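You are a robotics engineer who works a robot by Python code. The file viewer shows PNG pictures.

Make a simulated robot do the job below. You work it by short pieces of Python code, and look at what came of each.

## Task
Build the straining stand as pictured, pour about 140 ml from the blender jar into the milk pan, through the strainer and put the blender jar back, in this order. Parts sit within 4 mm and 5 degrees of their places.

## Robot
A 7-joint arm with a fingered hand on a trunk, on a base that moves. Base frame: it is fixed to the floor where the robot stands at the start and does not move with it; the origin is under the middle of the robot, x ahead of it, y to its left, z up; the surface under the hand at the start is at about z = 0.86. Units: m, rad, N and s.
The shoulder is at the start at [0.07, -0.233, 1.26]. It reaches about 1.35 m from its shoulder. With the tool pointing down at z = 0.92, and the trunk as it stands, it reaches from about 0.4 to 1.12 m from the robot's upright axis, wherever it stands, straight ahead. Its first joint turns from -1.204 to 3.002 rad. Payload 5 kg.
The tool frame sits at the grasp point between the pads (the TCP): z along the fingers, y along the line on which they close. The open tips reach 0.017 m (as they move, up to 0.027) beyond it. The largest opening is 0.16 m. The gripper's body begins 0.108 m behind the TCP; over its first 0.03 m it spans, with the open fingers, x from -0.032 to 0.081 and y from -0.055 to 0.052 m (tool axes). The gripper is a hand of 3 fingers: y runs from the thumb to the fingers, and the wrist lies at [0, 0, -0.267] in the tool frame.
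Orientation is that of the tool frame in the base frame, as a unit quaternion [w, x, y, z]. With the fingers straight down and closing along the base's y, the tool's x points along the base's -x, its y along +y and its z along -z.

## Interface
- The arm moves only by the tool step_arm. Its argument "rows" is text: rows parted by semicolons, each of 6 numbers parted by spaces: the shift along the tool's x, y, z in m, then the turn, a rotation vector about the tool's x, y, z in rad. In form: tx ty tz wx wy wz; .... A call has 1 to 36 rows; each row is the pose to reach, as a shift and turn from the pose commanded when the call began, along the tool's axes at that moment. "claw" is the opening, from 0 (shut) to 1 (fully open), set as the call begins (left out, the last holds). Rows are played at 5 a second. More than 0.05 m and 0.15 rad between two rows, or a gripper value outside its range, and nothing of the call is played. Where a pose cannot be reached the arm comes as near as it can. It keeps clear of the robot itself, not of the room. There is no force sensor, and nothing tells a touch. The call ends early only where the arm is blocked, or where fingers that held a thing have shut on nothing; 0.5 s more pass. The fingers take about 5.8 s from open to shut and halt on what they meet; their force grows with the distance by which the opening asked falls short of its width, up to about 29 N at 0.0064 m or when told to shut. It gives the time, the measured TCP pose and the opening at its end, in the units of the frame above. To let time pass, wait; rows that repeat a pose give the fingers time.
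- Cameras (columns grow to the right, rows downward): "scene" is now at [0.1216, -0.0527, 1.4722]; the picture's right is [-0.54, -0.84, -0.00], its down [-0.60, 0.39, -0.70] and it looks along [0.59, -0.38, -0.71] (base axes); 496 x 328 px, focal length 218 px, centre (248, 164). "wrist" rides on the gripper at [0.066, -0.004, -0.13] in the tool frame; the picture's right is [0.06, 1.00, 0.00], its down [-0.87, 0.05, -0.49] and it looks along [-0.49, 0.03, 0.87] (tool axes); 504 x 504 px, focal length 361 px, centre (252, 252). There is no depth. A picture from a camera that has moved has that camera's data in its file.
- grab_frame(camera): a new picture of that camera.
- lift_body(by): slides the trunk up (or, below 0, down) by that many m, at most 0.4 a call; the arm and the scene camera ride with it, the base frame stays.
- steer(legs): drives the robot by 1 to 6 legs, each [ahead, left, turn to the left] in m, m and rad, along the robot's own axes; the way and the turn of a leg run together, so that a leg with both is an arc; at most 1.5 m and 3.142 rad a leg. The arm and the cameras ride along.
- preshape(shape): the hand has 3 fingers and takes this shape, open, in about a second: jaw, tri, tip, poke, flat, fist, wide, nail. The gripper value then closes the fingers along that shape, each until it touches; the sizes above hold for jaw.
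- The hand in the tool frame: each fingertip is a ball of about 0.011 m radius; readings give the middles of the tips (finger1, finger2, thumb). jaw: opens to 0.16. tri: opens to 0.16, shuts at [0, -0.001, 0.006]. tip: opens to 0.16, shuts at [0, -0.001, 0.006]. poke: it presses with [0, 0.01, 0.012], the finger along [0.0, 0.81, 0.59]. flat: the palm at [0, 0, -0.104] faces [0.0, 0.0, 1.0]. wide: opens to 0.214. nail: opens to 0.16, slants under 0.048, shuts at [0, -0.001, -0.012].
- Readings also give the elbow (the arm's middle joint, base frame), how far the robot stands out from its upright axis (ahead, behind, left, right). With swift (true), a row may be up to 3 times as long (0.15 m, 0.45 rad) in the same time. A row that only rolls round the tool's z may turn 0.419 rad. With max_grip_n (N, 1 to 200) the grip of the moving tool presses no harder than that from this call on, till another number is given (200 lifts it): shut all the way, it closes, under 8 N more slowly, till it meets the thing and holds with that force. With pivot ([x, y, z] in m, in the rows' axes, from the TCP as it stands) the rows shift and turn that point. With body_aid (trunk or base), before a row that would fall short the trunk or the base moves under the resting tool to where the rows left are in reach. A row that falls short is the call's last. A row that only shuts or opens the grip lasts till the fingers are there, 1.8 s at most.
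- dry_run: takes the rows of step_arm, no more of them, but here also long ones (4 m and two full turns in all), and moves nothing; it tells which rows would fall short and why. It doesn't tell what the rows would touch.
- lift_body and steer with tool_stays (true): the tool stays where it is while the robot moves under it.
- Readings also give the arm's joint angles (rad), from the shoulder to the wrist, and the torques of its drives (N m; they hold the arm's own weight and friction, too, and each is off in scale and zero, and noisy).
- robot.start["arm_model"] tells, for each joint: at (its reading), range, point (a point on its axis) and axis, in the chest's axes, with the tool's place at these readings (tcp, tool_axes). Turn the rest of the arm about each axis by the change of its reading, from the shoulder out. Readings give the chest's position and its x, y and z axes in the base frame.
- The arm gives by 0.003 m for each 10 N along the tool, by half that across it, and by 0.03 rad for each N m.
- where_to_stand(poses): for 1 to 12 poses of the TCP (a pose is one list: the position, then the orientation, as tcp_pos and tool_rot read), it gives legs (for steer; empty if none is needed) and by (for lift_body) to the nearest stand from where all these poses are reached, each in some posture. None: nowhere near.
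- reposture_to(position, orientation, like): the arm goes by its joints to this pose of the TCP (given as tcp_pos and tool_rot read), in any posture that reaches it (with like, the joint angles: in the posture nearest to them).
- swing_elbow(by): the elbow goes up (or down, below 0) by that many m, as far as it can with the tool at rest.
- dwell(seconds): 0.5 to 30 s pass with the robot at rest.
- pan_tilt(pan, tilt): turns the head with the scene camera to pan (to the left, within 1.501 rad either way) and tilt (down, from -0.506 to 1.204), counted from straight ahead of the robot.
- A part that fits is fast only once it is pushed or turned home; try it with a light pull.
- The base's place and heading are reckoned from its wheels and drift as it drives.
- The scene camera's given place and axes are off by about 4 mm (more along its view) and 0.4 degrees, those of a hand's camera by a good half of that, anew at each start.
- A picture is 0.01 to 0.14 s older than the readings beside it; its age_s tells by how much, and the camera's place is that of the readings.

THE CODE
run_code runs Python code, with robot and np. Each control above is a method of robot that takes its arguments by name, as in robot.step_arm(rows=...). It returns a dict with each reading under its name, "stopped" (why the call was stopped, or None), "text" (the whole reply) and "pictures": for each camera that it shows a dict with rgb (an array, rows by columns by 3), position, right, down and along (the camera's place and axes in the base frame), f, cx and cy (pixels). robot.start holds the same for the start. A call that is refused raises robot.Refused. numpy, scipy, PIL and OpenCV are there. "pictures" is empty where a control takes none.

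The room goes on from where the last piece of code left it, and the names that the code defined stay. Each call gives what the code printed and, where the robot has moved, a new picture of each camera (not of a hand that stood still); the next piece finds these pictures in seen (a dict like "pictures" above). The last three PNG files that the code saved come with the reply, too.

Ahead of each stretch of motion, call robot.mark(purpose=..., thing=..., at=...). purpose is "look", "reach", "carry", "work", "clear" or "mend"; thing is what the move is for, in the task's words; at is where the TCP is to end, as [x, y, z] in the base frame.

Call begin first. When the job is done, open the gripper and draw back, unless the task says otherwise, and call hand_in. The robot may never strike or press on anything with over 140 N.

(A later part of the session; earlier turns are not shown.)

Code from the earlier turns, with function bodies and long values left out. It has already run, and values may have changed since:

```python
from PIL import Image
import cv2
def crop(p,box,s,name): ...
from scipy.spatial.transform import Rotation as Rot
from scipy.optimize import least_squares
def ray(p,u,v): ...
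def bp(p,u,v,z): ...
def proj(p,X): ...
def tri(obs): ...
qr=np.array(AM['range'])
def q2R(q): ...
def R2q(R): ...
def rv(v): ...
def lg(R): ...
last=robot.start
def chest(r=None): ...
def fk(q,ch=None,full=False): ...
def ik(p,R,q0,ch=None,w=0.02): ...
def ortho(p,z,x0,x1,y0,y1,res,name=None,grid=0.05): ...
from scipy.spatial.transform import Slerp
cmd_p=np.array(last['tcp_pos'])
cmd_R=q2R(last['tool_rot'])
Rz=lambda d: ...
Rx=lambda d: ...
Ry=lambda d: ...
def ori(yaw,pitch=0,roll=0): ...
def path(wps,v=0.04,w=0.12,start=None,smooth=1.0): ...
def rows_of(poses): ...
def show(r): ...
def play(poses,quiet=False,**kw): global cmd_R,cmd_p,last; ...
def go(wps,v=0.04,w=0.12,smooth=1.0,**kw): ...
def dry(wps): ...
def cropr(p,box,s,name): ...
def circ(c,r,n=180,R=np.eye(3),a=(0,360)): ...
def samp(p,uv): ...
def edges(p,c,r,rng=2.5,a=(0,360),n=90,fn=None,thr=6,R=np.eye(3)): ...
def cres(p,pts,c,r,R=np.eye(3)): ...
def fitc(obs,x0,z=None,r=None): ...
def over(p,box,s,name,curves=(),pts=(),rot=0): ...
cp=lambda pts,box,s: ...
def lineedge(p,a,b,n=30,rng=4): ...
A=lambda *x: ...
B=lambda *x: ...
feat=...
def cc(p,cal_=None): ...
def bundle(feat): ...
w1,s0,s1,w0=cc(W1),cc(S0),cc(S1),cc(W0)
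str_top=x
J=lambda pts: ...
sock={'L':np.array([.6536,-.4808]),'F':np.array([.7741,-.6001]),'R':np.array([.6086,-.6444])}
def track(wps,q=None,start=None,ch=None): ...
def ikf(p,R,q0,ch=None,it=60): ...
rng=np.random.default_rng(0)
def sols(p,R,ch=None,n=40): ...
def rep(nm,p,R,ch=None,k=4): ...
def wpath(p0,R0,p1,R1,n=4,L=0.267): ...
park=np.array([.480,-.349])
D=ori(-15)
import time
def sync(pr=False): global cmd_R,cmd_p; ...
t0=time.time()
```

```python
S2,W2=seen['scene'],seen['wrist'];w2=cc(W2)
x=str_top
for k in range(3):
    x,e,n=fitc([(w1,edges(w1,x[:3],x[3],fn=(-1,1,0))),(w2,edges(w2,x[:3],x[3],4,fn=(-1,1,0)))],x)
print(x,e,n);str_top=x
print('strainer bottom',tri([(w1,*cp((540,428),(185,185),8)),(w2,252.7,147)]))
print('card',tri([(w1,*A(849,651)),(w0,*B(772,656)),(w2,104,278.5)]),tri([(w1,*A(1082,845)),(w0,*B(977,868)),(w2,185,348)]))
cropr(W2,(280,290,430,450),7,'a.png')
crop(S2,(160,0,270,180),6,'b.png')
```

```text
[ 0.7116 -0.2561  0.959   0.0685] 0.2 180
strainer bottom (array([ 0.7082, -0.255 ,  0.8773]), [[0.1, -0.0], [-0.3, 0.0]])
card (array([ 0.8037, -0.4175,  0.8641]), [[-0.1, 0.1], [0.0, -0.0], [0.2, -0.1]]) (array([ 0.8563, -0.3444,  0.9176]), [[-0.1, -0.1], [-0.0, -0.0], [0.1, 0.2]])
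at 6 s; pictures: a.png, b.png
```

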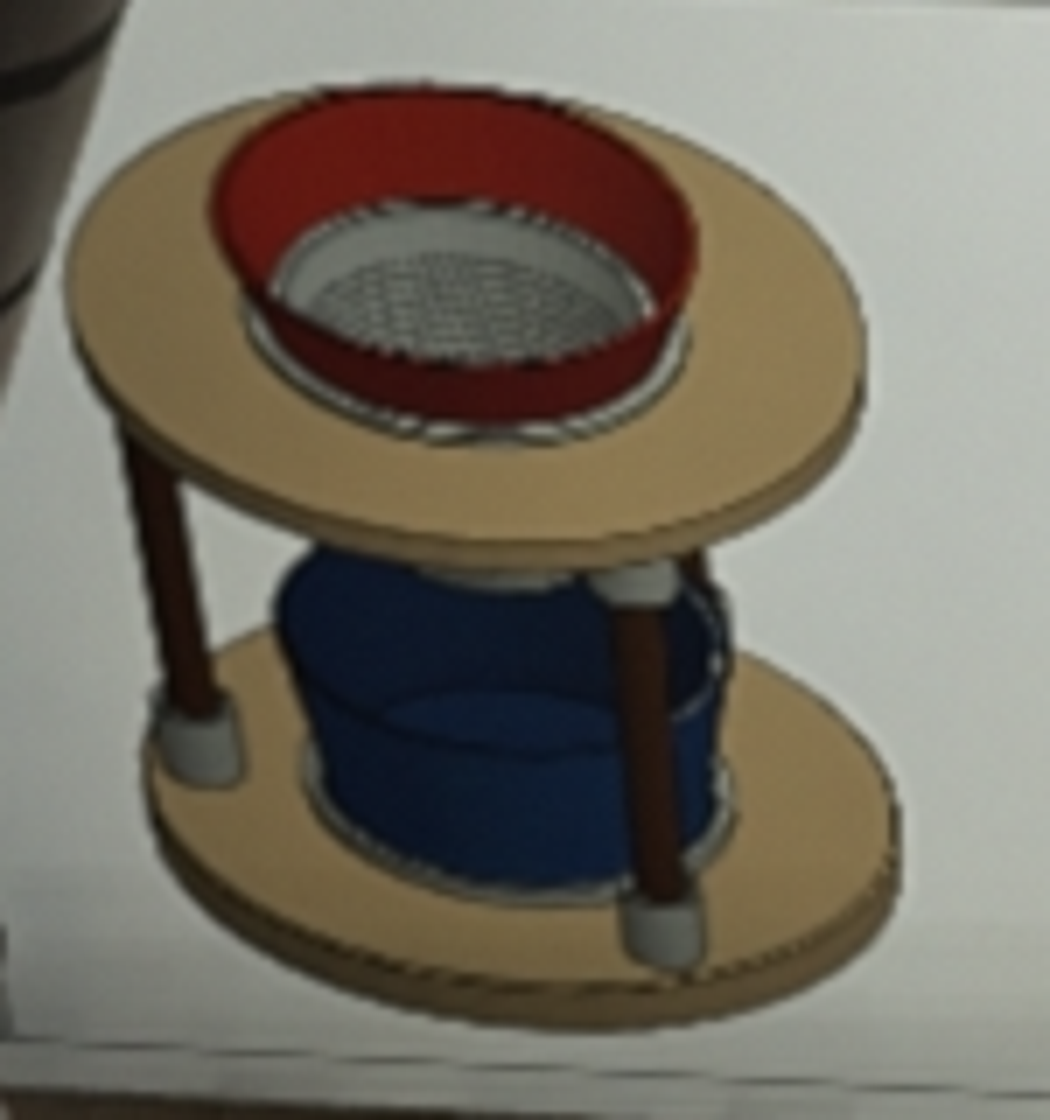

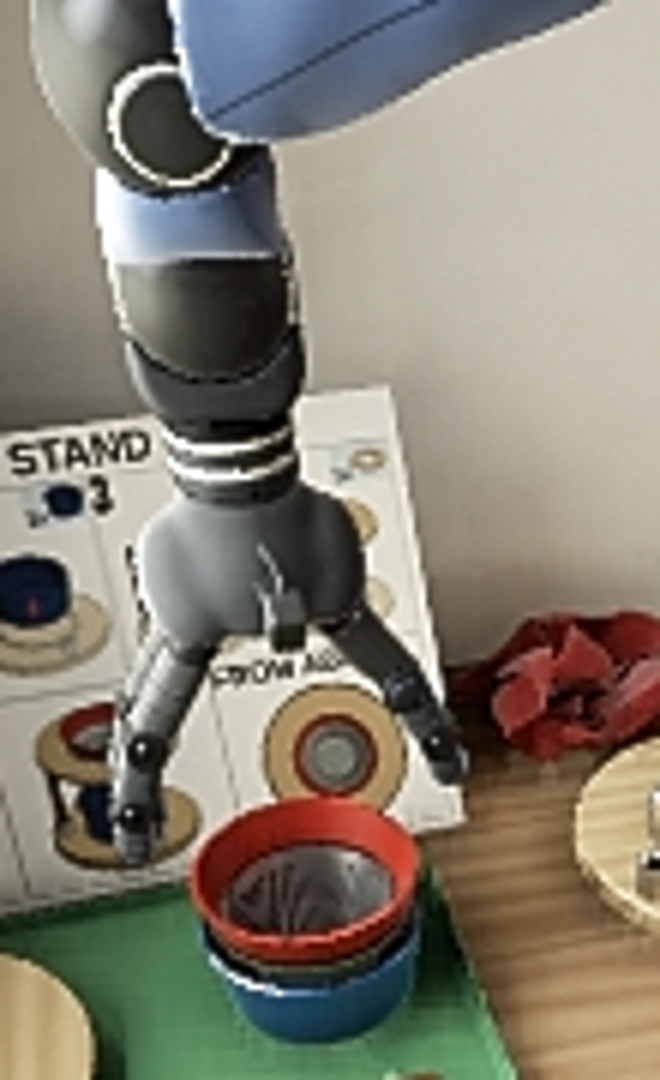

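```python
r=go([([.7105,-.2558,.958],D,.02)])
r=play([(cmd_p,cmd_R)],claw=0.6,max_grip_n=10)
```

```text
t 7.8 stopped None tcp [0.71, -0.2562, 0.9572] err mm [-0.5 -0.4 -0.8] rot err deg [-0.07  0.36  0.18] w 0.16
  q [-0.948, 2.487, 0.798, 1.986, -1.058, 0.3, 1.478] tau [35.16, 10.06, 21.13, -6.83, -0.03, -0.03, -0.31] elbow [0.462, -0.5552, 1.507]
  tips [[0.0157, 0.0891, 0.0054], [-0.0153, 0.09, 0.0062], [0.0, -0.0923, 0.0056]] chest [0.0065, -0.0052, 1.2588] [0.0, -0.0021, -0.001]
t 9.3 stopped None tcp [0.7101, -0.2562, 0.9576] err mm [-0.4 -0.4 -0.4] rot err deg [-0.18  0.37  0.18] w 0.1257
  q [-0.948, 2.489, 0.798, 1.986, -1.059, 0.3, 1.478] tau [34.62, 9.91, 20.87, -7.17, 0.02, -0.08, -0.29] elbow [0.4613, -0.5522, 1.5072]
  tips [[0.0145, 0.0719, 0.0073], [-0.0152, 0.071, 0.0065], [0.0008, -0.0767, 0.0055]] chest [0.0064, -0.0053, 1.2588] [0.0, -0.0021, -0.001]
at 9 s; pictures: scene, wrist
```

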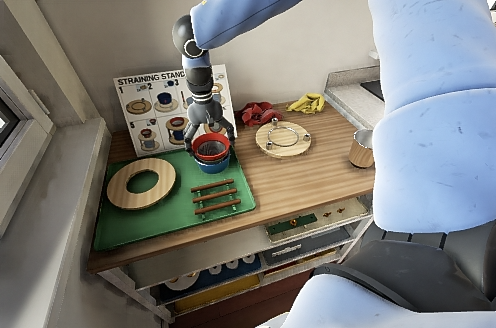

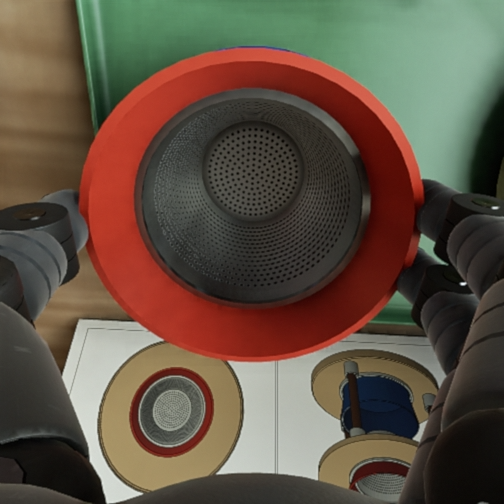

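```python
S3,W3=seen['scene'],seen['wrist'];w3=cc(W3);r3=last
x=fitc([(w3,[(80,200),(252,50),(424,200),(252,361),(130,95),(375,95),(130,310),(375,310)])],str_top,r=.0685)[0]
for k in range(2): x,e,n=fitc([(w3,edges(w3,x[:3],x[3],5,fn=(-1,1,0)))],x,r=.0685)
print(x,e,n)
robot.mark(purpose='carry',thing='strainer',at=[*park,0.952])
r=go([([.7105,-.2558,1.05],D,.025),([*park,1.04],D),([*park,.985],D,.025)],v=.035)
```

```text
[ 0.7108 -0.2581  0.9571  0.0685] 0.4 89
t 12.7 stopped None tcp [0.4797, -0.3497, 0.9871] err mm [-0.3 -0.7  2.1] rot err deg [-0.07  0.36  0.18] w 0.1248
  q [-0.627, 2.142, 0.641, 2.484, -1.171, 0.222, 1.559] tau [22.28, 22.98, 17.43, -5.76, -0.12, 0.07, -0.27] elbow [0.2847, -0.6921, 1.5018]
  tips [[0.0145, 0.0719, 0.0073], [-0.0152, 0.071, 0.0065], [0.0008, -0.0767, 0.0055]] chest [0.0027, -0.0069, 1.2587] [0.0, -0.0021, -0.001]
at 13 s; pictures: scene, wrist
```

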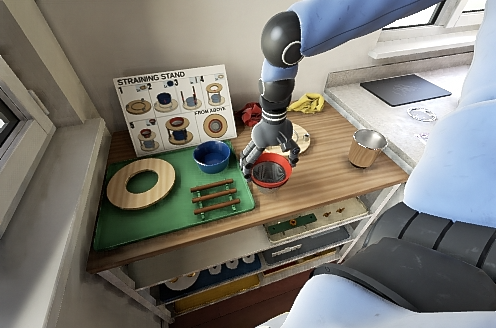

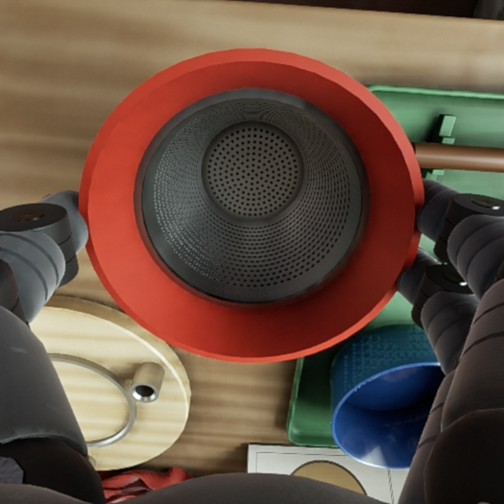

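```python
S4,W4=seen['scene'],seen['wrist'];w4=cc(W4);s4=cc(S4)
def zsweep(ps,c,h,zs,res=.001):
    out=[]
    for z in zs:
        ims=[ortho(p,z,c[0]-h,c[0]+h,c[1]-h,c[1]+h,res,grid=0).astype('f4').mean(2) for p in ps]
        ims=[cv2.GaussianBlur(i,(0,0),1.5)-cv2.GaussianBlur(i,(0,0),8) for i in ims]
        out.append(np.corrcoef(ims[0].ravel(),ims[1].ravel())[0,1])
    return round(zs[np.argmax(out)],4),round(max(out),2)
zs=np.arange(.85,.875,.0005)
print(zsweep([w0,w1],(.48,-.42),.04,zs),zsweep([w0,w4],(.46,-.47),.03,zs),zsweep([w1,w2],(.66,-.40),.03,zs),zsweep([w0,w2],(.66,-.40),.03,zs),zsweep([w1,w4],(.72,-.41),.025,zs))
print('card',tri([(w1,*A(849,651)),(w0,*B(772,656)),(w2,104,278.5),(w4,248.5,445)]),'sockL',tri([(w1,*A(449,352)),(w0,*B(708,341)),(w4,144.5,393)]))
print(fitc([(w2,[(211,147),(252,107),(294,147),(253,187)]),(w1,cp([(370,400),(410,520),(540,585),(670,530),(708,430)],(185,185),8))],[.71,-.256,.87,.03]))
crop(W4,(0,280,504,504),3,'a.png');crop(W2,(150,60,360,270),5,'b.png');crop(S4,(180,100,320,210),8,'c.png')
```

```text
(np.float64(0.8585), np.float64(0.95)) (np.float64(0.861), np.float64(0.28)) (np.float64(0.8575), np.float64(0.89)) (np.float64(0.857), np.float64(0.86)) (np.float64(0.8585), np.float64(0.97))
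card (array([ 0.8038, -0.4183,  0.8638]), [[-0.5, 0.0], [-0.4, -0.1], [-0.4, -0.1], [1.6, 0.1]]) sockL (array([ 0.6533, -0.481 ,  0.9023]), [[-0.6, 0.1], [0.0, 0.1], [0.9, -0.5]])
(array([ 0.7113, -0.2555,  0.8759,  0.0311]), 0.32, 9)
at 13 s; pictures: a.png, b.png, c.png
```

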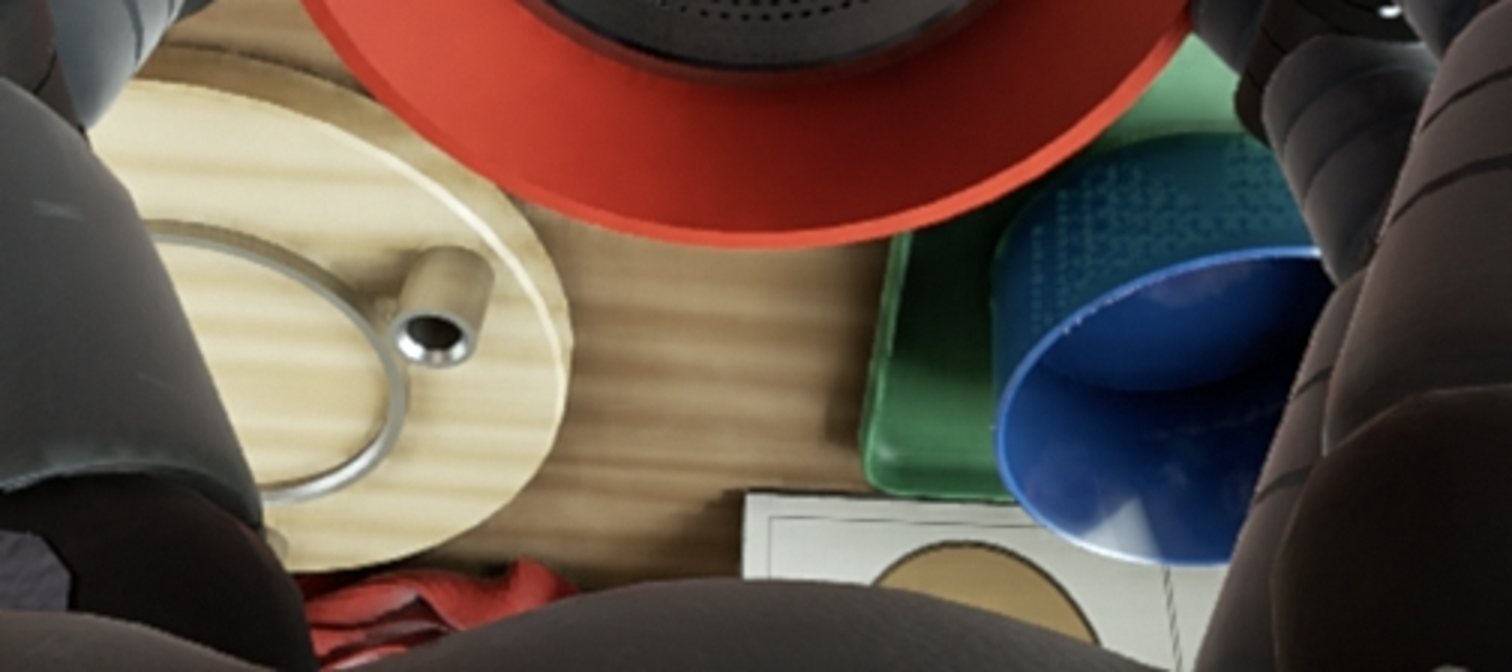

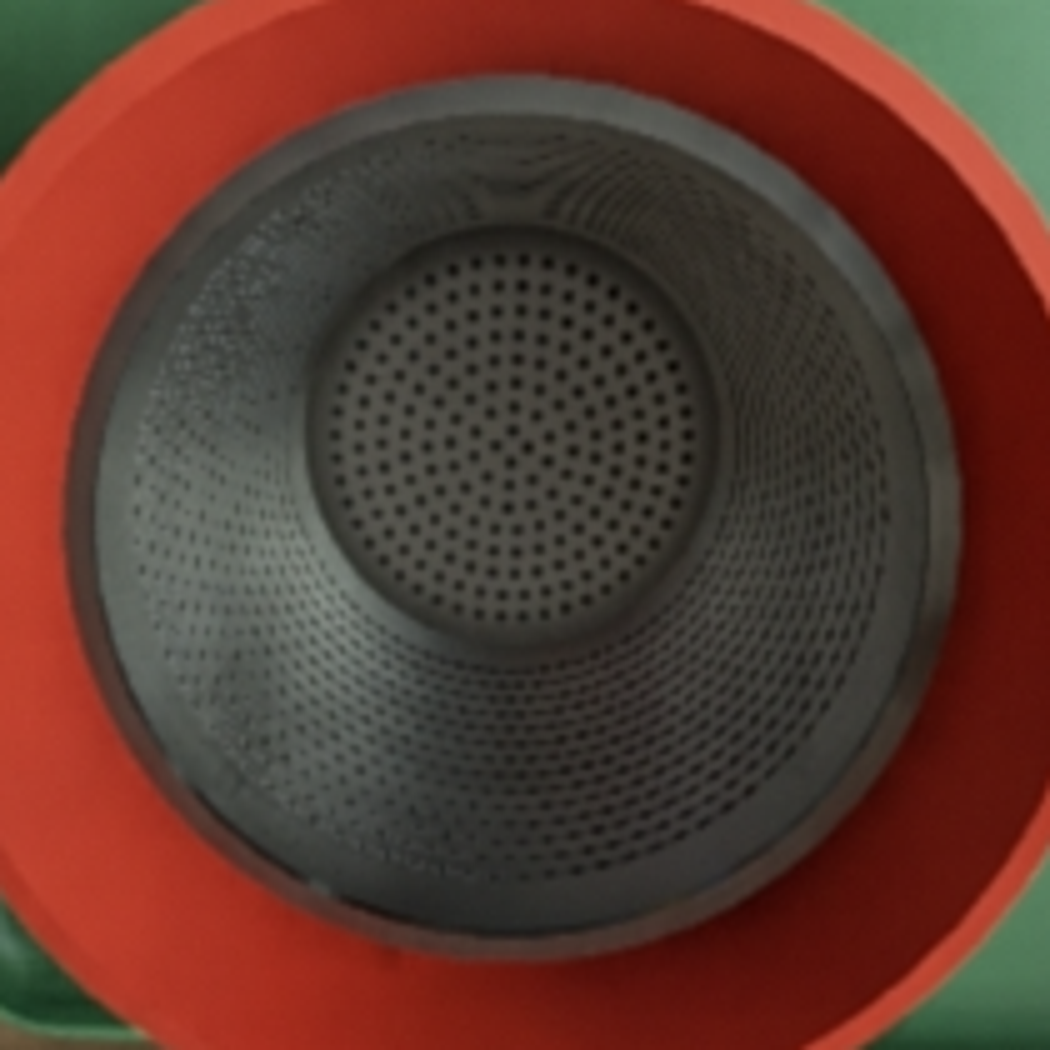

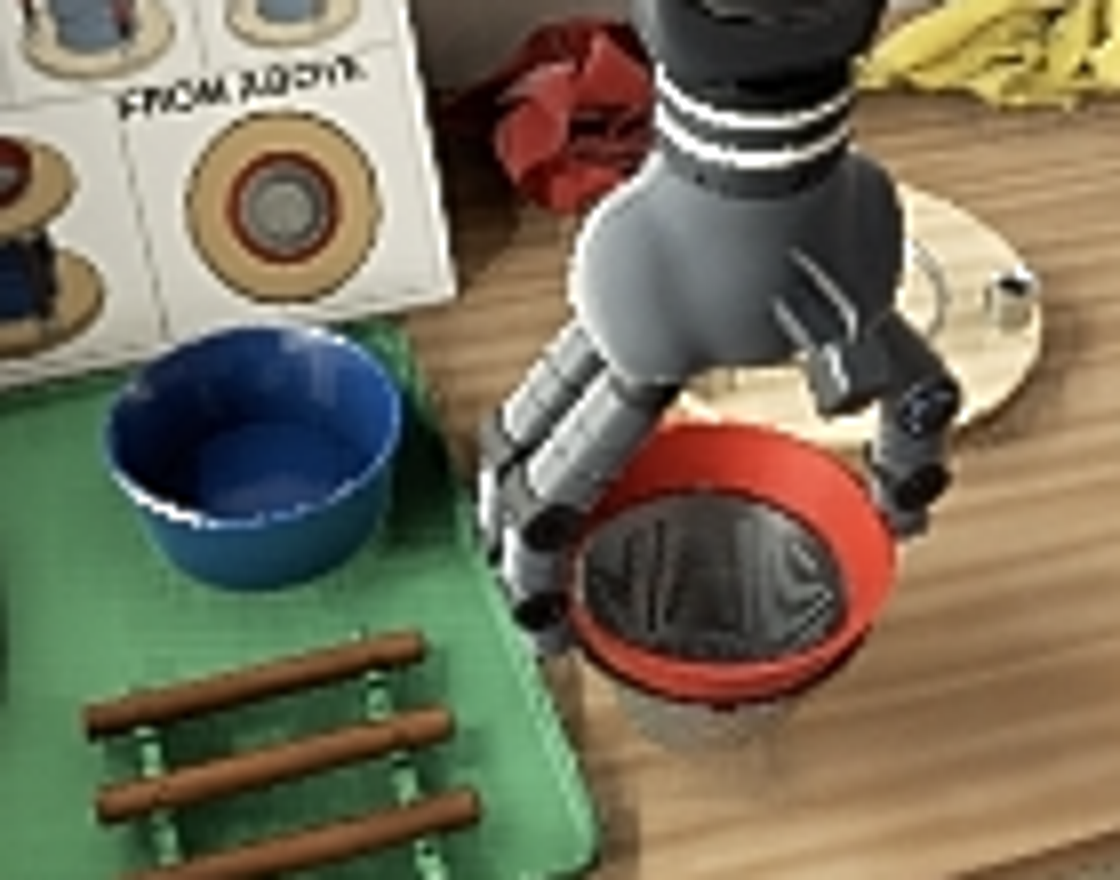

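```python
r=go([([*park,.955],D,.015),([*park,.945],D,.005)])
def grab(c='wrist'): return robot.grab_frame(camera=c)['pictures'][c]
def intool(p,r):
    "camera in tool frame"
    R=q2R(r['tool_rot']);t=np.array(r['tcp_pos']);p=cc(p)
    return dict(p,position=R.T@(p['position']-t),right=R.T@p['right'],down=R.T@p['down'],along=R.T@p['along'])
WT=intool(W3,r3)
def strin(W):
    p=dict(WT,rgb=W['rgb']);x=np.array([0,-.002,0.0005,.0685])
    for k in range(2): x,e,n=fitc([(p,edges(p,x[:3],x[3],6,fn=(-1,1,0)))],x,r=.0685)
    return x,e,n
print(strin(W3),strin(W4),strin(grab()))
```

```text
t 14.5 stopped None tcp [0.479, -0.3481, 0.9479] err mm [-1.   0.9  2.9] rot err deg [-0.2   0.26  0.18] w 0.1233
  q [-0.714, 2.147, 0.628, 2.48, -1.14, 0.127, 1.56] tau [21.23, 21.46, 15.43, -3.18, 0.02, 0.0, -0.21] elbow [0.3045, -0.692, 1.4859]
  tips [[0.0151, 0.07, 0.0068], [-0.0153, 0.0701, 0.007], [0.0001, -0.0755, 0.0055]] chest [0.0027, -0.0067, 1.2588] [0.0, -0.0021, -0.001]
(array([-0.0012, -0.0015,  0.0003,  0.0685]), 0.54, 90) (array([-0.0014, -0.0014, -0.0002,  0.0685]), 0.34, 88) (array([-0.0011,  0.0004, -0.0029,  0.0685]), 1.42, 82)
at 14 s; pictures: scene, wrist
```

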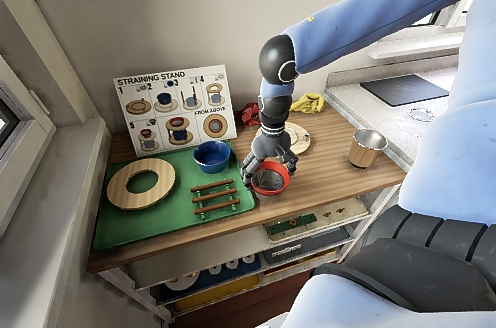

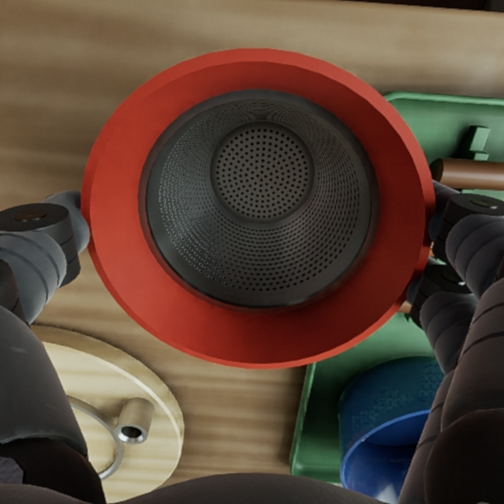

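```python
robot.mark(purpose='clear',thing='strainer',at=[*park,1.02])
r=play([(cmd_p,cmd_R)],claw=1.0)
W5=grab();r5=last
r=go([([*park,1.02],D,.025)],quiet=True)
W6=grab()
robot.mark(purpose='reach',thing='milk pan',at=[.712,-.256,.91])
r=go([([.66,-.277,1.02],D),([.712,-.256,.985],D,.03)])
```

```text
t 15.8 stopped None tcp [0.4787, -0.3491, 0.9464] err mm [-1.3 -0.1  1.4] rot err deg [0.03 0.23 0.18] w 0.1599
  q [-0.716, 2.143, 0.627, 2.48, -1.138, 0.126, 1.557] tau [22.96, 21.35, 17.05, -3.67, -0.07, 0.05, -0.25] elbow [0.3048, -0.6954, 1.4827]
  tips [[0.0157, 0.0906, 0.007], [-0.0155, 0.0914, 0.0071], [0.0004, -0.0921, 0.0052]] chest [0.0029, -0.0069, 1.2588] [0.0, -0.0021, -0.001]
t 19.8 stopped None tcp [0.713, -0.2552, 0.9841] err mm [ 1.   0.8 -0.9] rot err deg [-0.07  0.36  0.18] w 0.16
  q [-0.885, 2.513, 0.759, 1.981, -1.033, 0.356, 1.484] tau [34.62, 10.6, 19.86, -7.9, -0.02, 0.01, -0.3] elbow [0.4519, -0.543, 1.5348]
  tips [[0.0157, 0.0906, 0.007], [-0.0155, 0.0914, 0.0071], [0.0004, -0.0921, 0.0052]] chest [0.0053, -0.0059, 1.258] [0.0, -0.0021, -0.001]
at 20 s; pictures: scene, wrist
```

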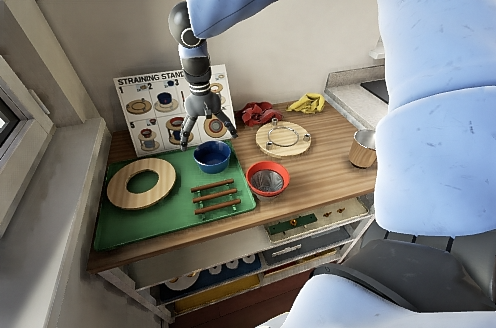

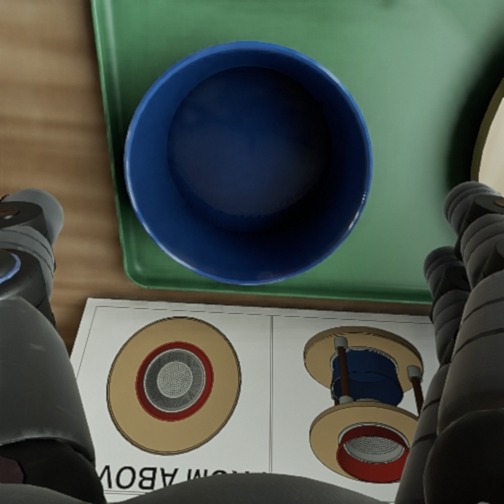

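```python
S7,W7=seen['scene'],seen['wrist'];w7=cc(W7);w5=cc(W5);w6=cc(W6)
x=fitc([(w7,[(124,165),(250,41),(373,165),(250,284)]),(w1,cp([(142,480),(200,360),(330,245),(550,195),(760,240),(880,350),(935,500)],(185,185),8))],[.712,-.256,.92,.07])[0]
for k in range(3):
    x,e,n=fitc([(w7,edges(w7,x[:3],x[3],3,fn=(0,1,-1))),(w4,cp([(995,430),(1040,340),(1150,275),(1300,249),(1050,520),(1190,564)],(0,280),3))],x)
print('pan',x,e,n);pan_top=x
for z in(.864,.868,.872):print(fitc([(w7,[(168,150),(250,67),(332,150),(250,229)])],x,z=z))
print('pan outer bottom',fitc([(w4,cp([(995,265),(1040,190),(1110,145),(1200,133)],(0,280),3)),(w1,cp([(330,205),(430,150),(550,130),(660,150),(750,195)],(185,185),8))],x,z=.866))
x=fitc([(w0,cp([(315,570),(550,343),(772,530),(540,750),(380,700),(700,690),(390,400),(700,395)],(200,150),6)),(w1,cp([(320,298),(400,380),(438,480),(400,575),(280,618)],(0,170),5)),(w4,cp([(170,233),(290,268),(380,340),(398,400),(360,465),(280,493)],(0,280),3))],[.68,-.575,.88,.063]);print('ring',x);base_ring=x[0]
x=fitc([(w0,cp([(122,540),(560,138),(965,480),(540,892),(230,770),(850,740),(260,260),(830,225)],(200,150),6)),(w4,cp([(160,82),(330,118),(480,220),(560,350),(520,500),(400,560)],(0,280),3))],[.68,-.575,.88,.115]);print('base',x);base_top=x[0]
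over(w7,(100,20,400,310),3,'a.png',[circ(pan_top[:3],pan_top[3])])
Image.fromarray(np.hstack([W5['rgb'],W6['rgb']])).save('b.png')
print(strin(W5))
```

```text
pan [ 0.7125 -0.257   0.9191  0.0693] 0.2 96
(array([ 0.7125, -0.2564,  0.864 ,  0.0565]), 0.53, 4)
(array([ 0.7115, -0.2561,  0.868 ,  0.0556]), 0.53, 4)
(array([ 0.7105, -0.2559,  0.872 ,  0.0547]), 0.53, 4)
pan outer bottom (array([ 0.7131, -0.2569,  0.866 ,  0.061 ]), 0.56, 9)
ring (array([ 0.6779, -0.5751,  0.8825,  0.0639]), 0.47, 19)
base (array([ 0.6771, -0.5743,  0.8793,  0.1175]), 0.67, 14)
(array([-0.0012,  0.0046, -0.0042,  0.0685]), 0.29, 88)
at 20 s; pictures: a.png, b.png
```

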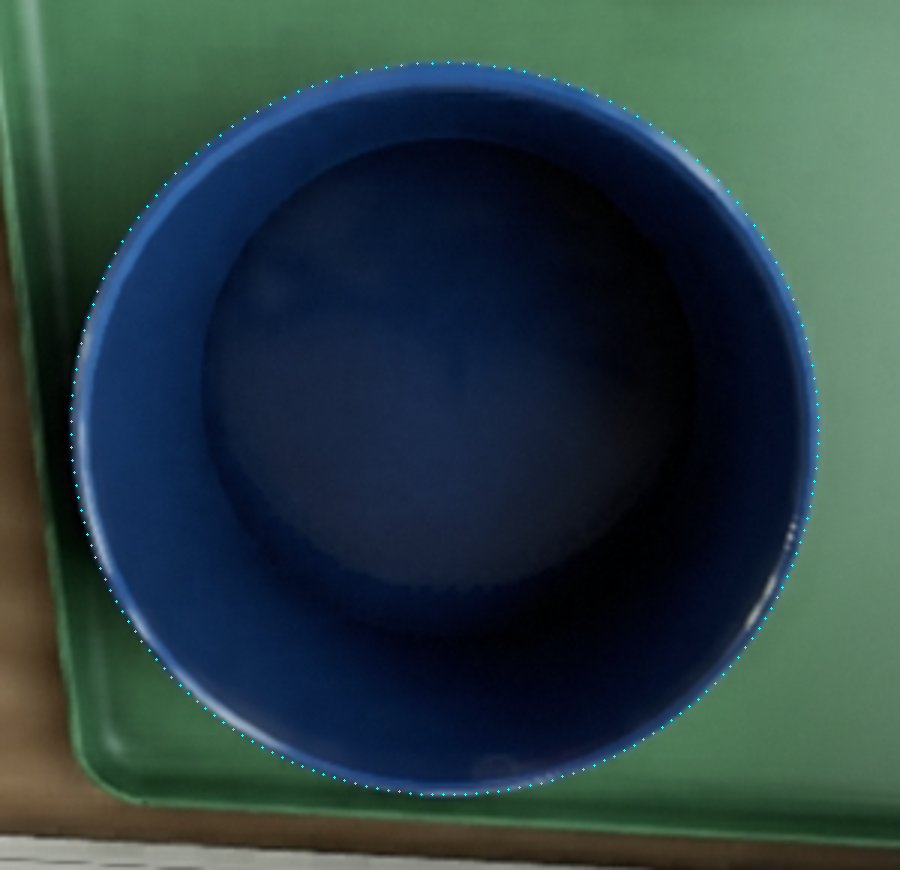

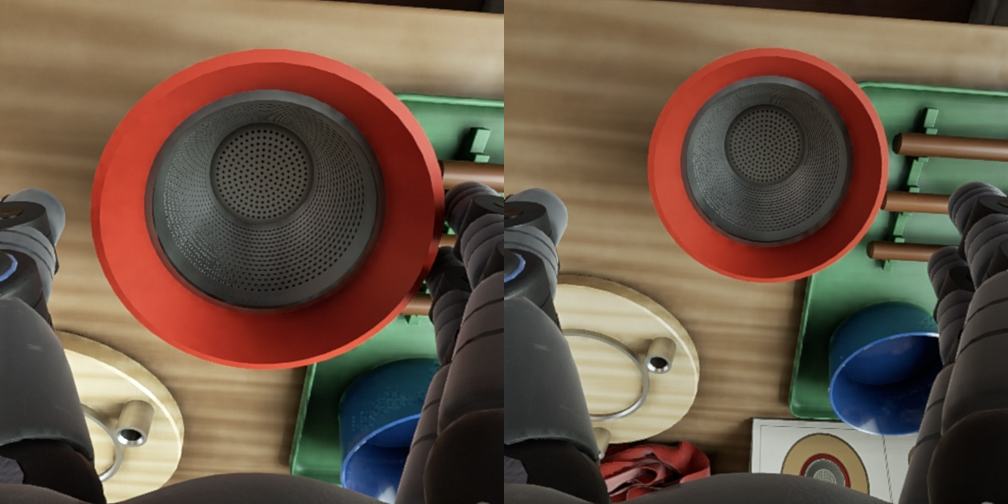

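```python
r=go([([.7125,-.257,.916],D,.02)])
r=play([(cmd_p,cmd_R)],claw=0.6,max_grip_n=18)
W8=grab();r8=last
def panin(W,tilt=False):
    p=dict(WT,rgb=W['rgb']);x=np.array([0,0,-0.004,.0693])
    for k in range(3): x,e,n=fitc([(p,edges(p,x[:3],x[3],8-2*k,fn=(0,1,-1),thr=3))],x,r=.0693)
    return x,e,n
print(panin(W8))
if 0.125<r['gripper_width']<0.145:
    robot.mark(purpose='carry',thing='milk pan',at=[.678,-.575,.932])
    r=go([([.7125,-.257,.995],D,.025),([.678,-.575,.995],D),([.678,-.575,.955],D,.02)],v=.035)
    print(panin(grab()))
```

```text
t 21.4 stopped None tcp [0.7134, -0.2565, 0.9143] err mm [ 0.9  0.5 -1.7] rot err deg [ 0.13  0.1  -0.06] w 0.16
  q [-0.981, 2.513, 0.737, 1.977, -0.977, 0.257, 1.492] tau [35.88, 9.38, 19.96, -6.52, -0.1, -0.05, -0.23] elbow [0.4738, -0.5439, 1.4967]
  tips [[0.0151, 0.0887, 0.0069], [-0.0155, 0.0914, 0.0071], [0.0004, -0.0921, 0.0052]] chest [0.0053, -0.0051, 1.2592] [0.0, -0.0021, -0.001]
t 23.1 stopped None tcp [0.7138, -0.2574, 0.9143] err mm [ 1.3 -0.4 -1.7] rot err deg [ 0.01  0.11 -0.06] w 0.0933
  q [-0.981, 2.513, 0.737, 1.977, -0.977, 0.257, 1.492] tau [35.45, 9.5, 20.06, -6.63, -0.08, 0.0, -0.24] elbow [0.4738, -0.5439, 1.4967]
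  tips [[0.0148, 0.055, 0.0059], [-0.0148, 0.0549, 0.0053], [-0.0001, -0.059, 0.0048]] chest [0.005, -0.0051, 1.2593] [0.0, -0.0021, -0.001]
(array([ 0.0049, -0.0039, -0.0083,  0.0693]), 0.23, 7)
at 23 s; pictures: scene, wrist
```

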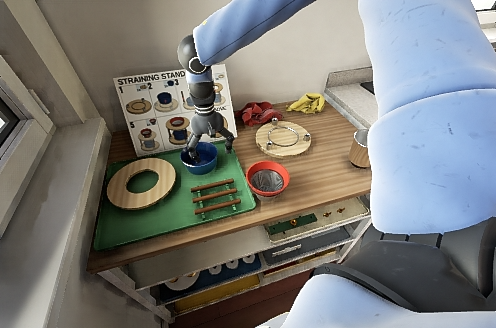

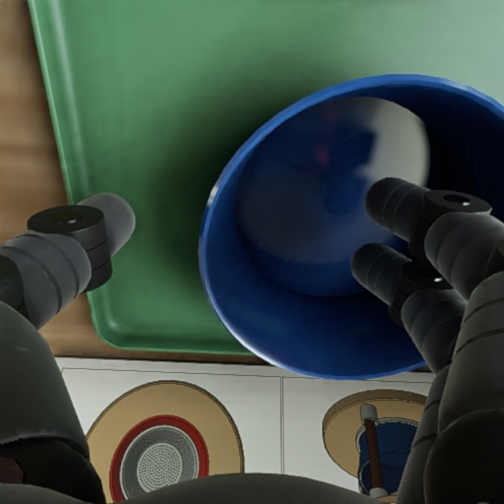

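```python
S9,W9=seen['scene'],grab();w9=cc(W9);s9=cc(S9)
print(last['text'])
def fitc_t(obs,x0,r):
    f=lambda x:np.concatenate([cres(p,np.array(q,float),x[:3],r,rv([x[3],x[4],0])) for p,q in obs])
    s=least_squares(lambda y:f(y-1),np.array(x0,float)+1,loss='soft_l1',f_scale=0.3,x_scale=[1e-3]*3+[1e-2]*2,diff_step=1e-4)
    return s.x-1,round(float(np.median(abs(s.fun))),2)
pts=[(198,245),(222,165),(290,103),(400,74),(500,103),(240,340),(340,380),(410,370)]
print(fitc([(w9,pts)],[.72,-.22,.92,.0693],r=.0693),fitc_t([(w9,pts)],[.72,-.22,.92,0,0],.0693))
crop(S9,(165,90,255,190),10,'a.png')
Image.fromarray(np.hstack([W8['rgb'],W9['rgb']])).resize((1512,756)).save('b.png')
crop(S7,(165,90,255,190),10,'c.png')
```

```text
clock: 23.1
tcp_pos: [0.7138, -0.2574, 0.9143]
tool_rot: [-0.001, 0.131, 0.991, 0.0]
gripper_width: 0.0933
shape: jaw
fingertips: [[0.0148, 0.055, 0.0059], [-0.0148, 0.0549, 0.0053], [-0.0001, -0.059, 0.0048]]
joint angles: [-0.981, 2.513, 0.737, 1.977, -0.977, 0.257, 1.492]
joint torques: [35.45, 9.5, 20.06, -6.63, -0.08, 0.0, -0.24]
elbow: [0.4738, -0.5439, 1.4967]
joints allow a turn about the tool's z of: [1.571, -4.363]
trunk travel left (down, up): [-0.65, 0.29]
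robot x, y, heading: [0.0, -0.0021, -0.001]
stands out: [0.769, 0.28, 0.28, 0.647]
chest position: [0.005, -0.0051, 1.2593]
chest axes: [[1.0, 0.0, -0.0044], [0.0, 1.0, 0.004], [0.0044, -0.004, 1.0]]
head pan, tilt: [-0.571, 0.785]
(array([ 0.7327, -0.2133,  0.9171,  0.0693]), 0.78, 8) (array([ 0.7326, -0.2139,  0.9168,  0.0459, -0.0016]), 0.61)
at 23 s; pictures: a.png, b.png, c.png
```

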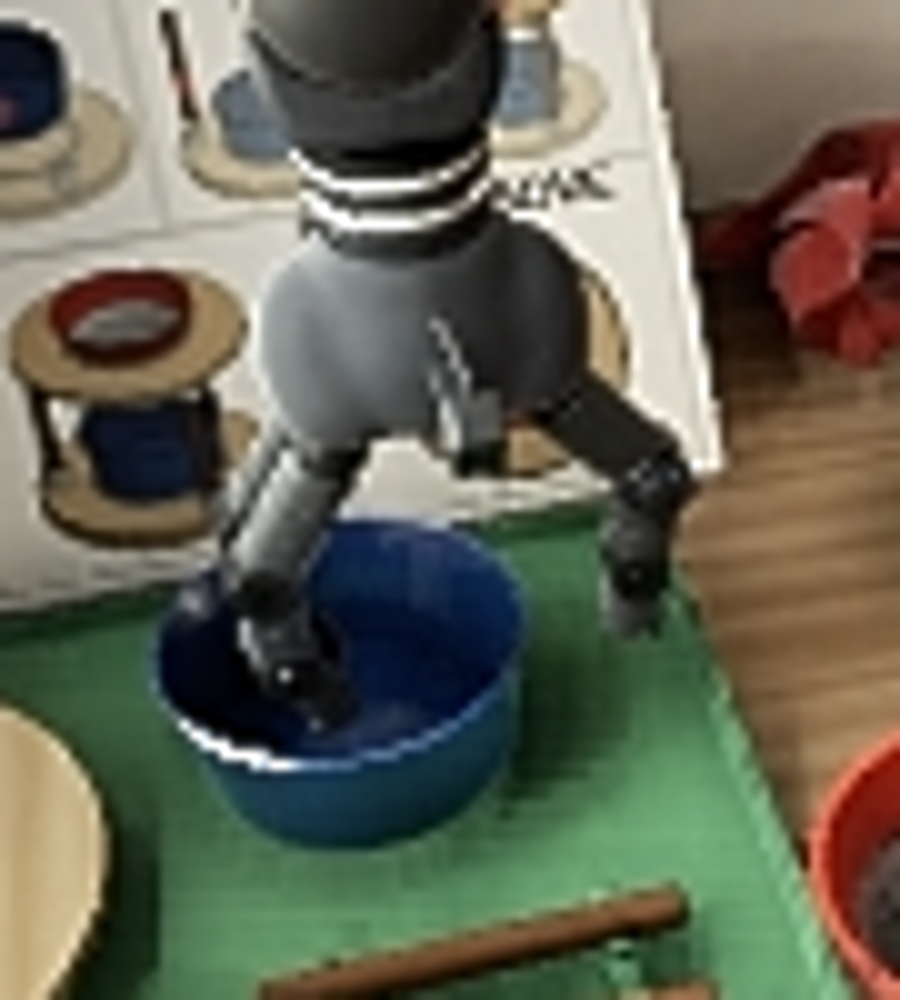

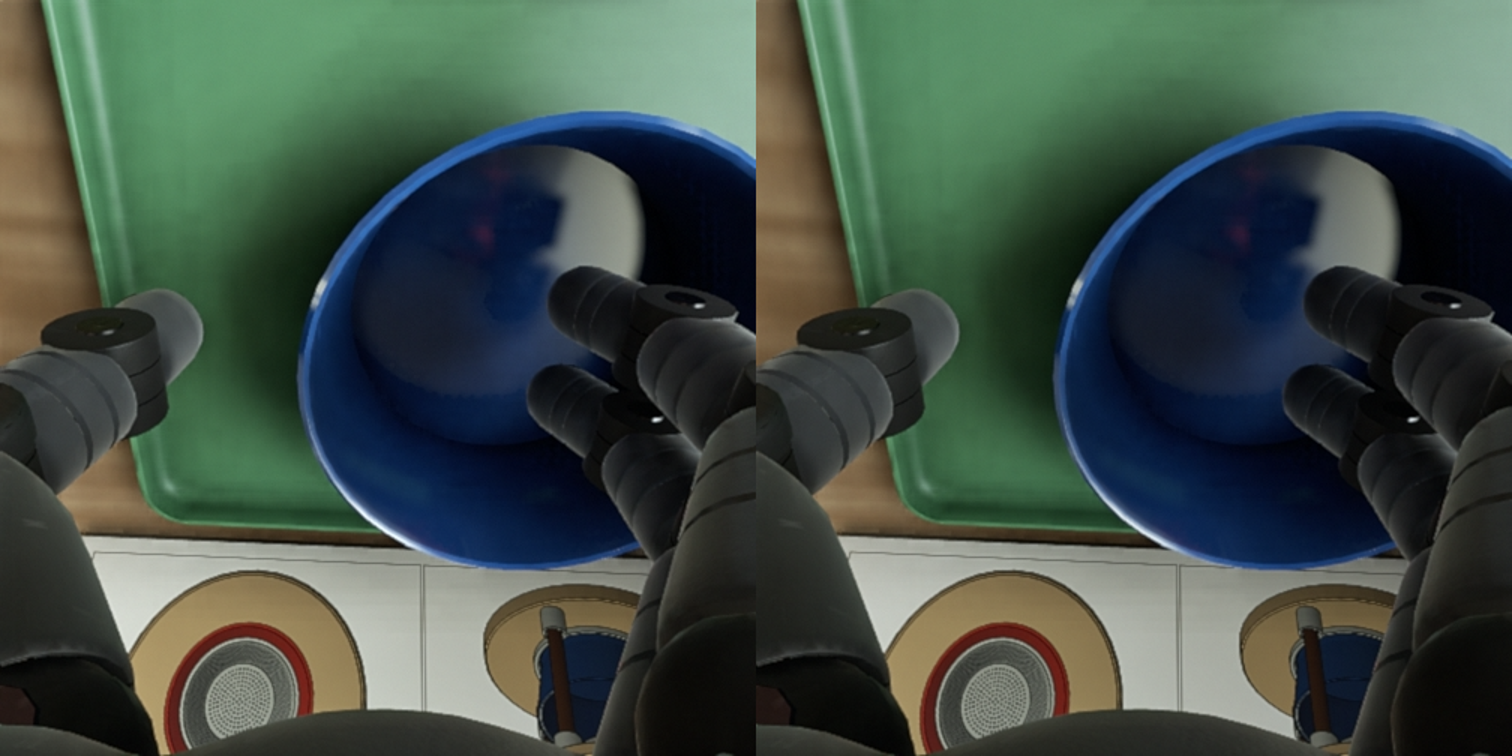

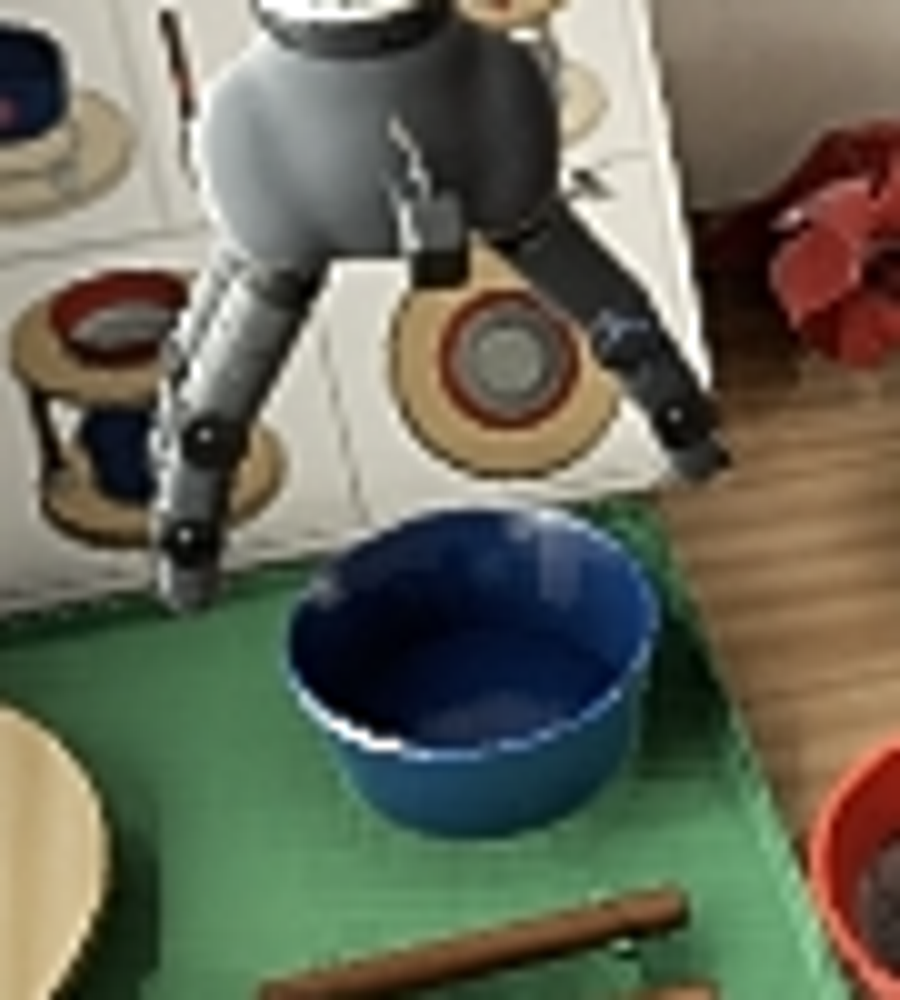

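```python
robot.mark(purpose='mend',thing='milk pan',at=[.732,-.213,.912])
r=go([([.7125,-.257,.958],D,.02),([.7312,-.2135,.958],D,.025)],claw=1.0)
W10=grab();w10=cc(W10)
x=np.array([.732,-.214,.919,.0693])
for k in range(3): x,e,n=fitc([(w10,edges(w10,x[:3],x[3],6-k,fn=(0,1,-1)))],x,r=.0693)
print(x,e,n)
```

```text
t 24.6 stopped None tcp [0.7309, -0.2143, 0.9576] err mm [-0.3 -0.8 -0.4] rot err deg [ 0.03  0.23 -0.17] w 0.1602
  q [-0.983, 2.56, 0.838, 1.937, -1.051, 0.318, 1.525] tau [36.17, 8.38, 21.18, -7.85, 0.02, -0.03, -0.22] elbow [0.4865, -0.5178, 1.5069]
  tips [[0.0145, 0.091, 0.0068], [-0.0149, 0.0904, 0.0056], [0.0002, -0.092, 0.0051]] chest [0.0056, -0.005, 1.2599] [0.0, -0.0021, -0.001]
[ 0.7318 -0.2117  0.9177  0.0693] 0.1 90
at 25 s; pictures: scene, wrist
```

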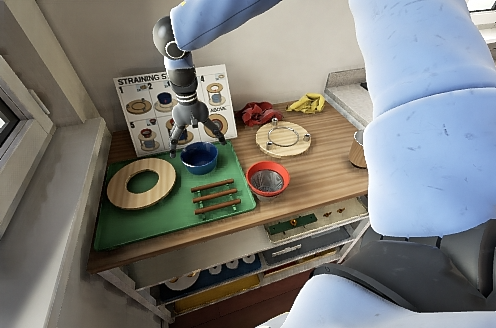

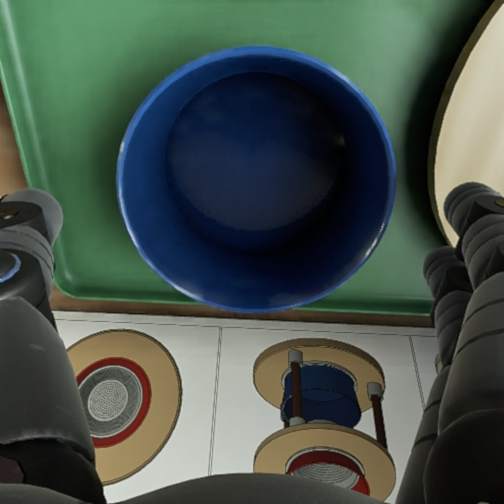

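```python
x=fitc([(w1,[(352,240),(375,187),(445,155),(400,294),(362,272),(485,162)]),(w10,[(434,165),(447,100),(475,42),(440,215)]),(s0,cp([(162,490),(230,370),(430,288),(560,340),(565,425),(460,540),(290,593),(190,555)],(80,110),6))],[.742,0,.89,.115]);print('ring',x)
ring_top=x[0]
zt=max(.911,ring_top[2]+.021)
dry([([.7322,-.211,zt],D)])
r=go([([.7322,-.211,zt],D,.012)])
print(panin(grab()))
```

```text
ring (array([ 0.7418, -0.0002,  0.8898,  0.1122]), 0.49, 18)
every row is in reach
fingertips at the last pose, as now bent (base frame): [[0.741, -0.119, 0.905], [0.77, -0.127, 0.905], [0.708, -0.3, 0.906]]
t 26.1 stopped None tcp [0.7296, -0.2095, 0.9109] err mm [-2.6  1.5 -0.1] rot err deg [ 0.01  0.11 -0.06] w 0.1602
  q [-1.059, 2.562, 0.845, 1.927, -1.031, 0.25, 1.525] tau [37.44, 6.85, 20.87, -6.46, -0.01, 0.0, -0.21] elbow [0.5046, -0.517, 1.4751]
  tips [[0.0145, 0.091, 0.0068], [-0.0149, 0.0904, 0.0056], [0.0002, -0.092, 0.0051]] chest [0.0055, -0.0052, 1.2598] [0.0, -0.0021, -0.001]
(array([-0.001 , -0.0041, -0.0066,  0.0693]), 0.23, 90)
at 26 s; pictures: scene, wrist
```

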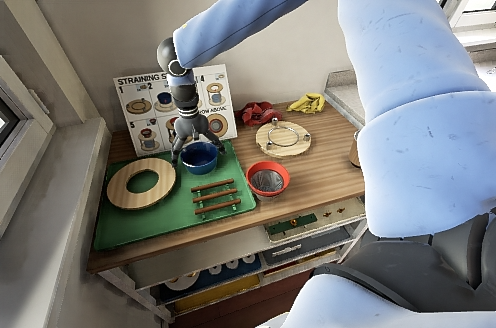

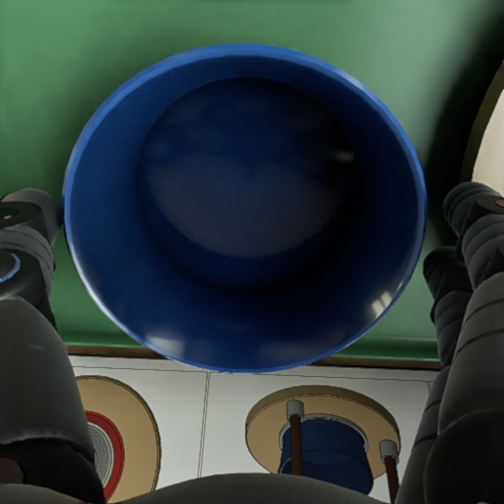

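```python
r=play([(cmd_p+[0,-.002,0],cmd_R)]*2,claw=0.77,max_grip_n=7)
print(panin(grab()))
```

```text
t 27.0 stopped None tcp [0.7303, -0.2129, 0.9112] err mm [-1.9  0.1  0.2] rot err deg [ 0.01  0.11 -0.17] w 0.1311
  q [-1.058, 2.559, 0.841, 1.929, -1.031, 0.251, 1.522] tau [37.23, 7.88, 21.37, -5.98, -0.06, 0.08, -0.2] elbow [0.5042, -0.5192, 1.4711]
  tips [[0.0157, 0.0743, 0.0055], [-0.0155, 0.0753, 0.0062], [-0.0001, -0.0771, 0.0048]] chest [0.0055, -0.0052, 1.2598] [0.0, -0.0021, -0.001]
(array([-0.0004, -0.001 , -0.007 ,  0.0693]), 0.21, 90)
at 27 s; pictures: scene, wrist
```

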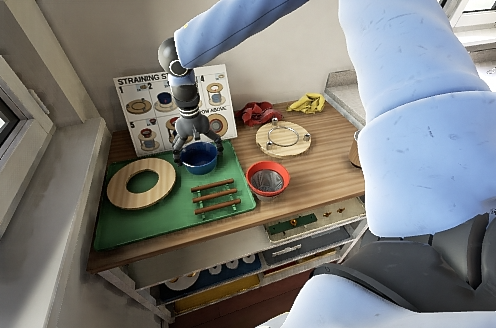

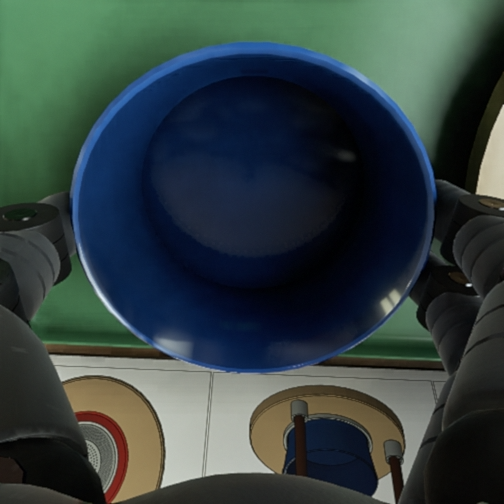

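```python
robot.mark(purpose='carry',thing='milk pan',at=[.678,-.575,.927])
r=go([([.7322,-.213,.92],D,.008),([.727,-.225,.975],D,.02)])
x=panin(grab());print(x)
if x[2]>60 and abs(x[0][2]+.007)<.004 and r['gripper_width']>.126:
    r=go([([.678,-.575,.978],D),([.678,-.575,.952],D,.015)],v=.03)
    print(panin(grab()))
```

```text
t 28.7 stopped None tcp [0.7279, -0.2256, 0.9754] err mm [ 0.9 -0.6  0.4] rot err deg [ 0.01  0.11 -0.06] w 0.1271
  q [-0.967, 2.529, 0.859, 1.944, -1.087, 0.328, 1.499] tau [36.82, 8.41, 21.56, -7.64, -0.08, 0.09, -0.3] elbow [0.4784, -0.5345, 1.5094]
  tips [[0.0151, 0.072, 0.0054], [-0.0146, 0.0728, 0.0071], [0.0001, -0.0779, 0.005]] chest [0.0066, -0.0042, 1.2606] [0.0, -0.0021, -0.001]
(array([-0.0004, -0.0017, -0.007 ,  0.0693]), 0.4, 90)
t 32.3 stopped None tcp [0.6778, -0.5753, 0.9517] err mm [-0.2 -0.3 -0.3] rot err deg [ 0.01  0.11 -0.17] w 0.1271
  q [-0.754, 2.072, 0.546, 1.831, -1.216, 0.272, 0.883] tau [27.78, 28.87, 24.63, -6.6, 0.02, -0.02, -0.21] elbow [0.2897, -0.7169, 1.4477]
  tips [[0.0151, 0.072, 0.0054], [-0.0146, 0.0728, 0.0071], [0.0001, -0.0779, 0.005]] chest [0.004, -0.0069, 1.2587] [0.0, -0.0021, -0.001]
(array([-0.0004, -0.0018, -0.0071,  0.0693]), 0.3, 90)
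at 32 s; pictures: scene, wrist
```

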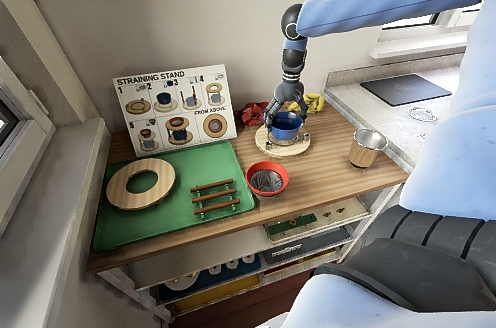

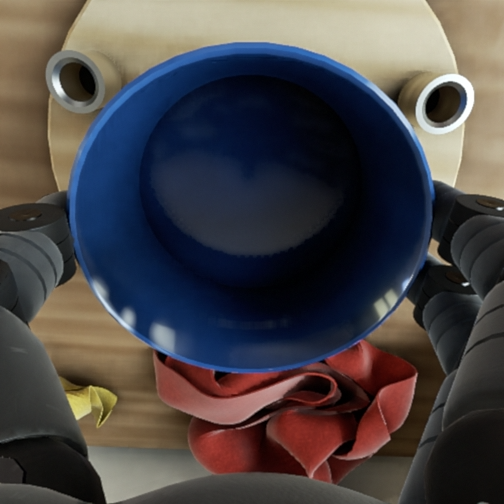

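```python
W11=grab();w11=cc(W11);r11=last;S11=seen['scene']
so={}
for k,pts in(('L',[(415,108),(445,74),(474,98),(440,134)]),('R',[(46,75),(72,51),(105,88),(82,113)])):
    x=fitc([(w11,pts)],[*sock[k],.9023,.0125],z=.9023)[0]
    for i in range(2):x,e,n=fitc([(w11,edges(w11,x[:3],x[3],2))],x,z=.9023)
    print(k,x,e,n);so[k]=x
    print('   tri',tri([(w11,*proj(w11,x[:3]))]+[(cc(p),u,v) for p,u,v in feat['sock'+k]]))
m=(so['L'][:2]+so['R'][:2])/2;d=so['L'][:2]-so['R'][:2];Rs=np.linalg.norm(d)/3**.5;nn=np.array([d[1],-d[0]])/np.linalg.norm(d)
Cb=m+nn*Rs/2;print('centre',Cb,'Rs',Rs,'F',Cb+nn*Rs,'yaw',np.degrees(np.arctan2(nn[1],nn[0])))
x=np.array([.678,-.577,.959,.0693]);E=edges(w11,x[:3],x[3],4,fn=(0,1,-1));xt=fitc_t([(w11,E)],[*x[:3],0,0],.0693);print(xt)
im=dict(w11,rgb=(255*(W11['rgb']/255.)**.45).astype('u1'))
xb=np.array([.678,-.577,.906,.056])
for i in range(3): xb,e,n=fitc([(im,edges(im,xb[:3],xb[3],4,thr=1.5))],xb,z=.906)
print('floor',xb,e,n)
over(im,(0,0,504,400),3,'a.png',[circ(so['L'][:3],so['L'][3],30),circ(so['R'][:3],so['R'][3],30),circ(xb[:3],xb[3],60),circ([*Cb,.877],.1185)])
```

```text
L [ 0.6529 -0.4806  0.9023  0.0132] 0.1 90
   tri (array([ 0.6533, -0.4806,  0.9019]), [[-0.4, 0.8], [-0.3, -0.0], [0.2, -0.0], [-0.0, 0.1]])
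R [ 0.6095 -0.6449  0.9023  0.013 ] 0.1 90
   tri (array([ 0.6091, -0.6446,  0.9024]), [[-0.0, -1.0], [-0.3, -0.2], [-0.2, -0.1]])
centre [ 0.6786 -0.5753] Rs 0.09808781645057695 F [ 0.7734 -0.6004] yaw -14.827627461546447
(array([ 0.6783, -0.578 ,  0.9593,  0.0011,  0.0014]), 0.3)
floor [ 0.6777 -0.578   0.906   0.0569] 0.23 90
at 32 s; pictures: a.png
```

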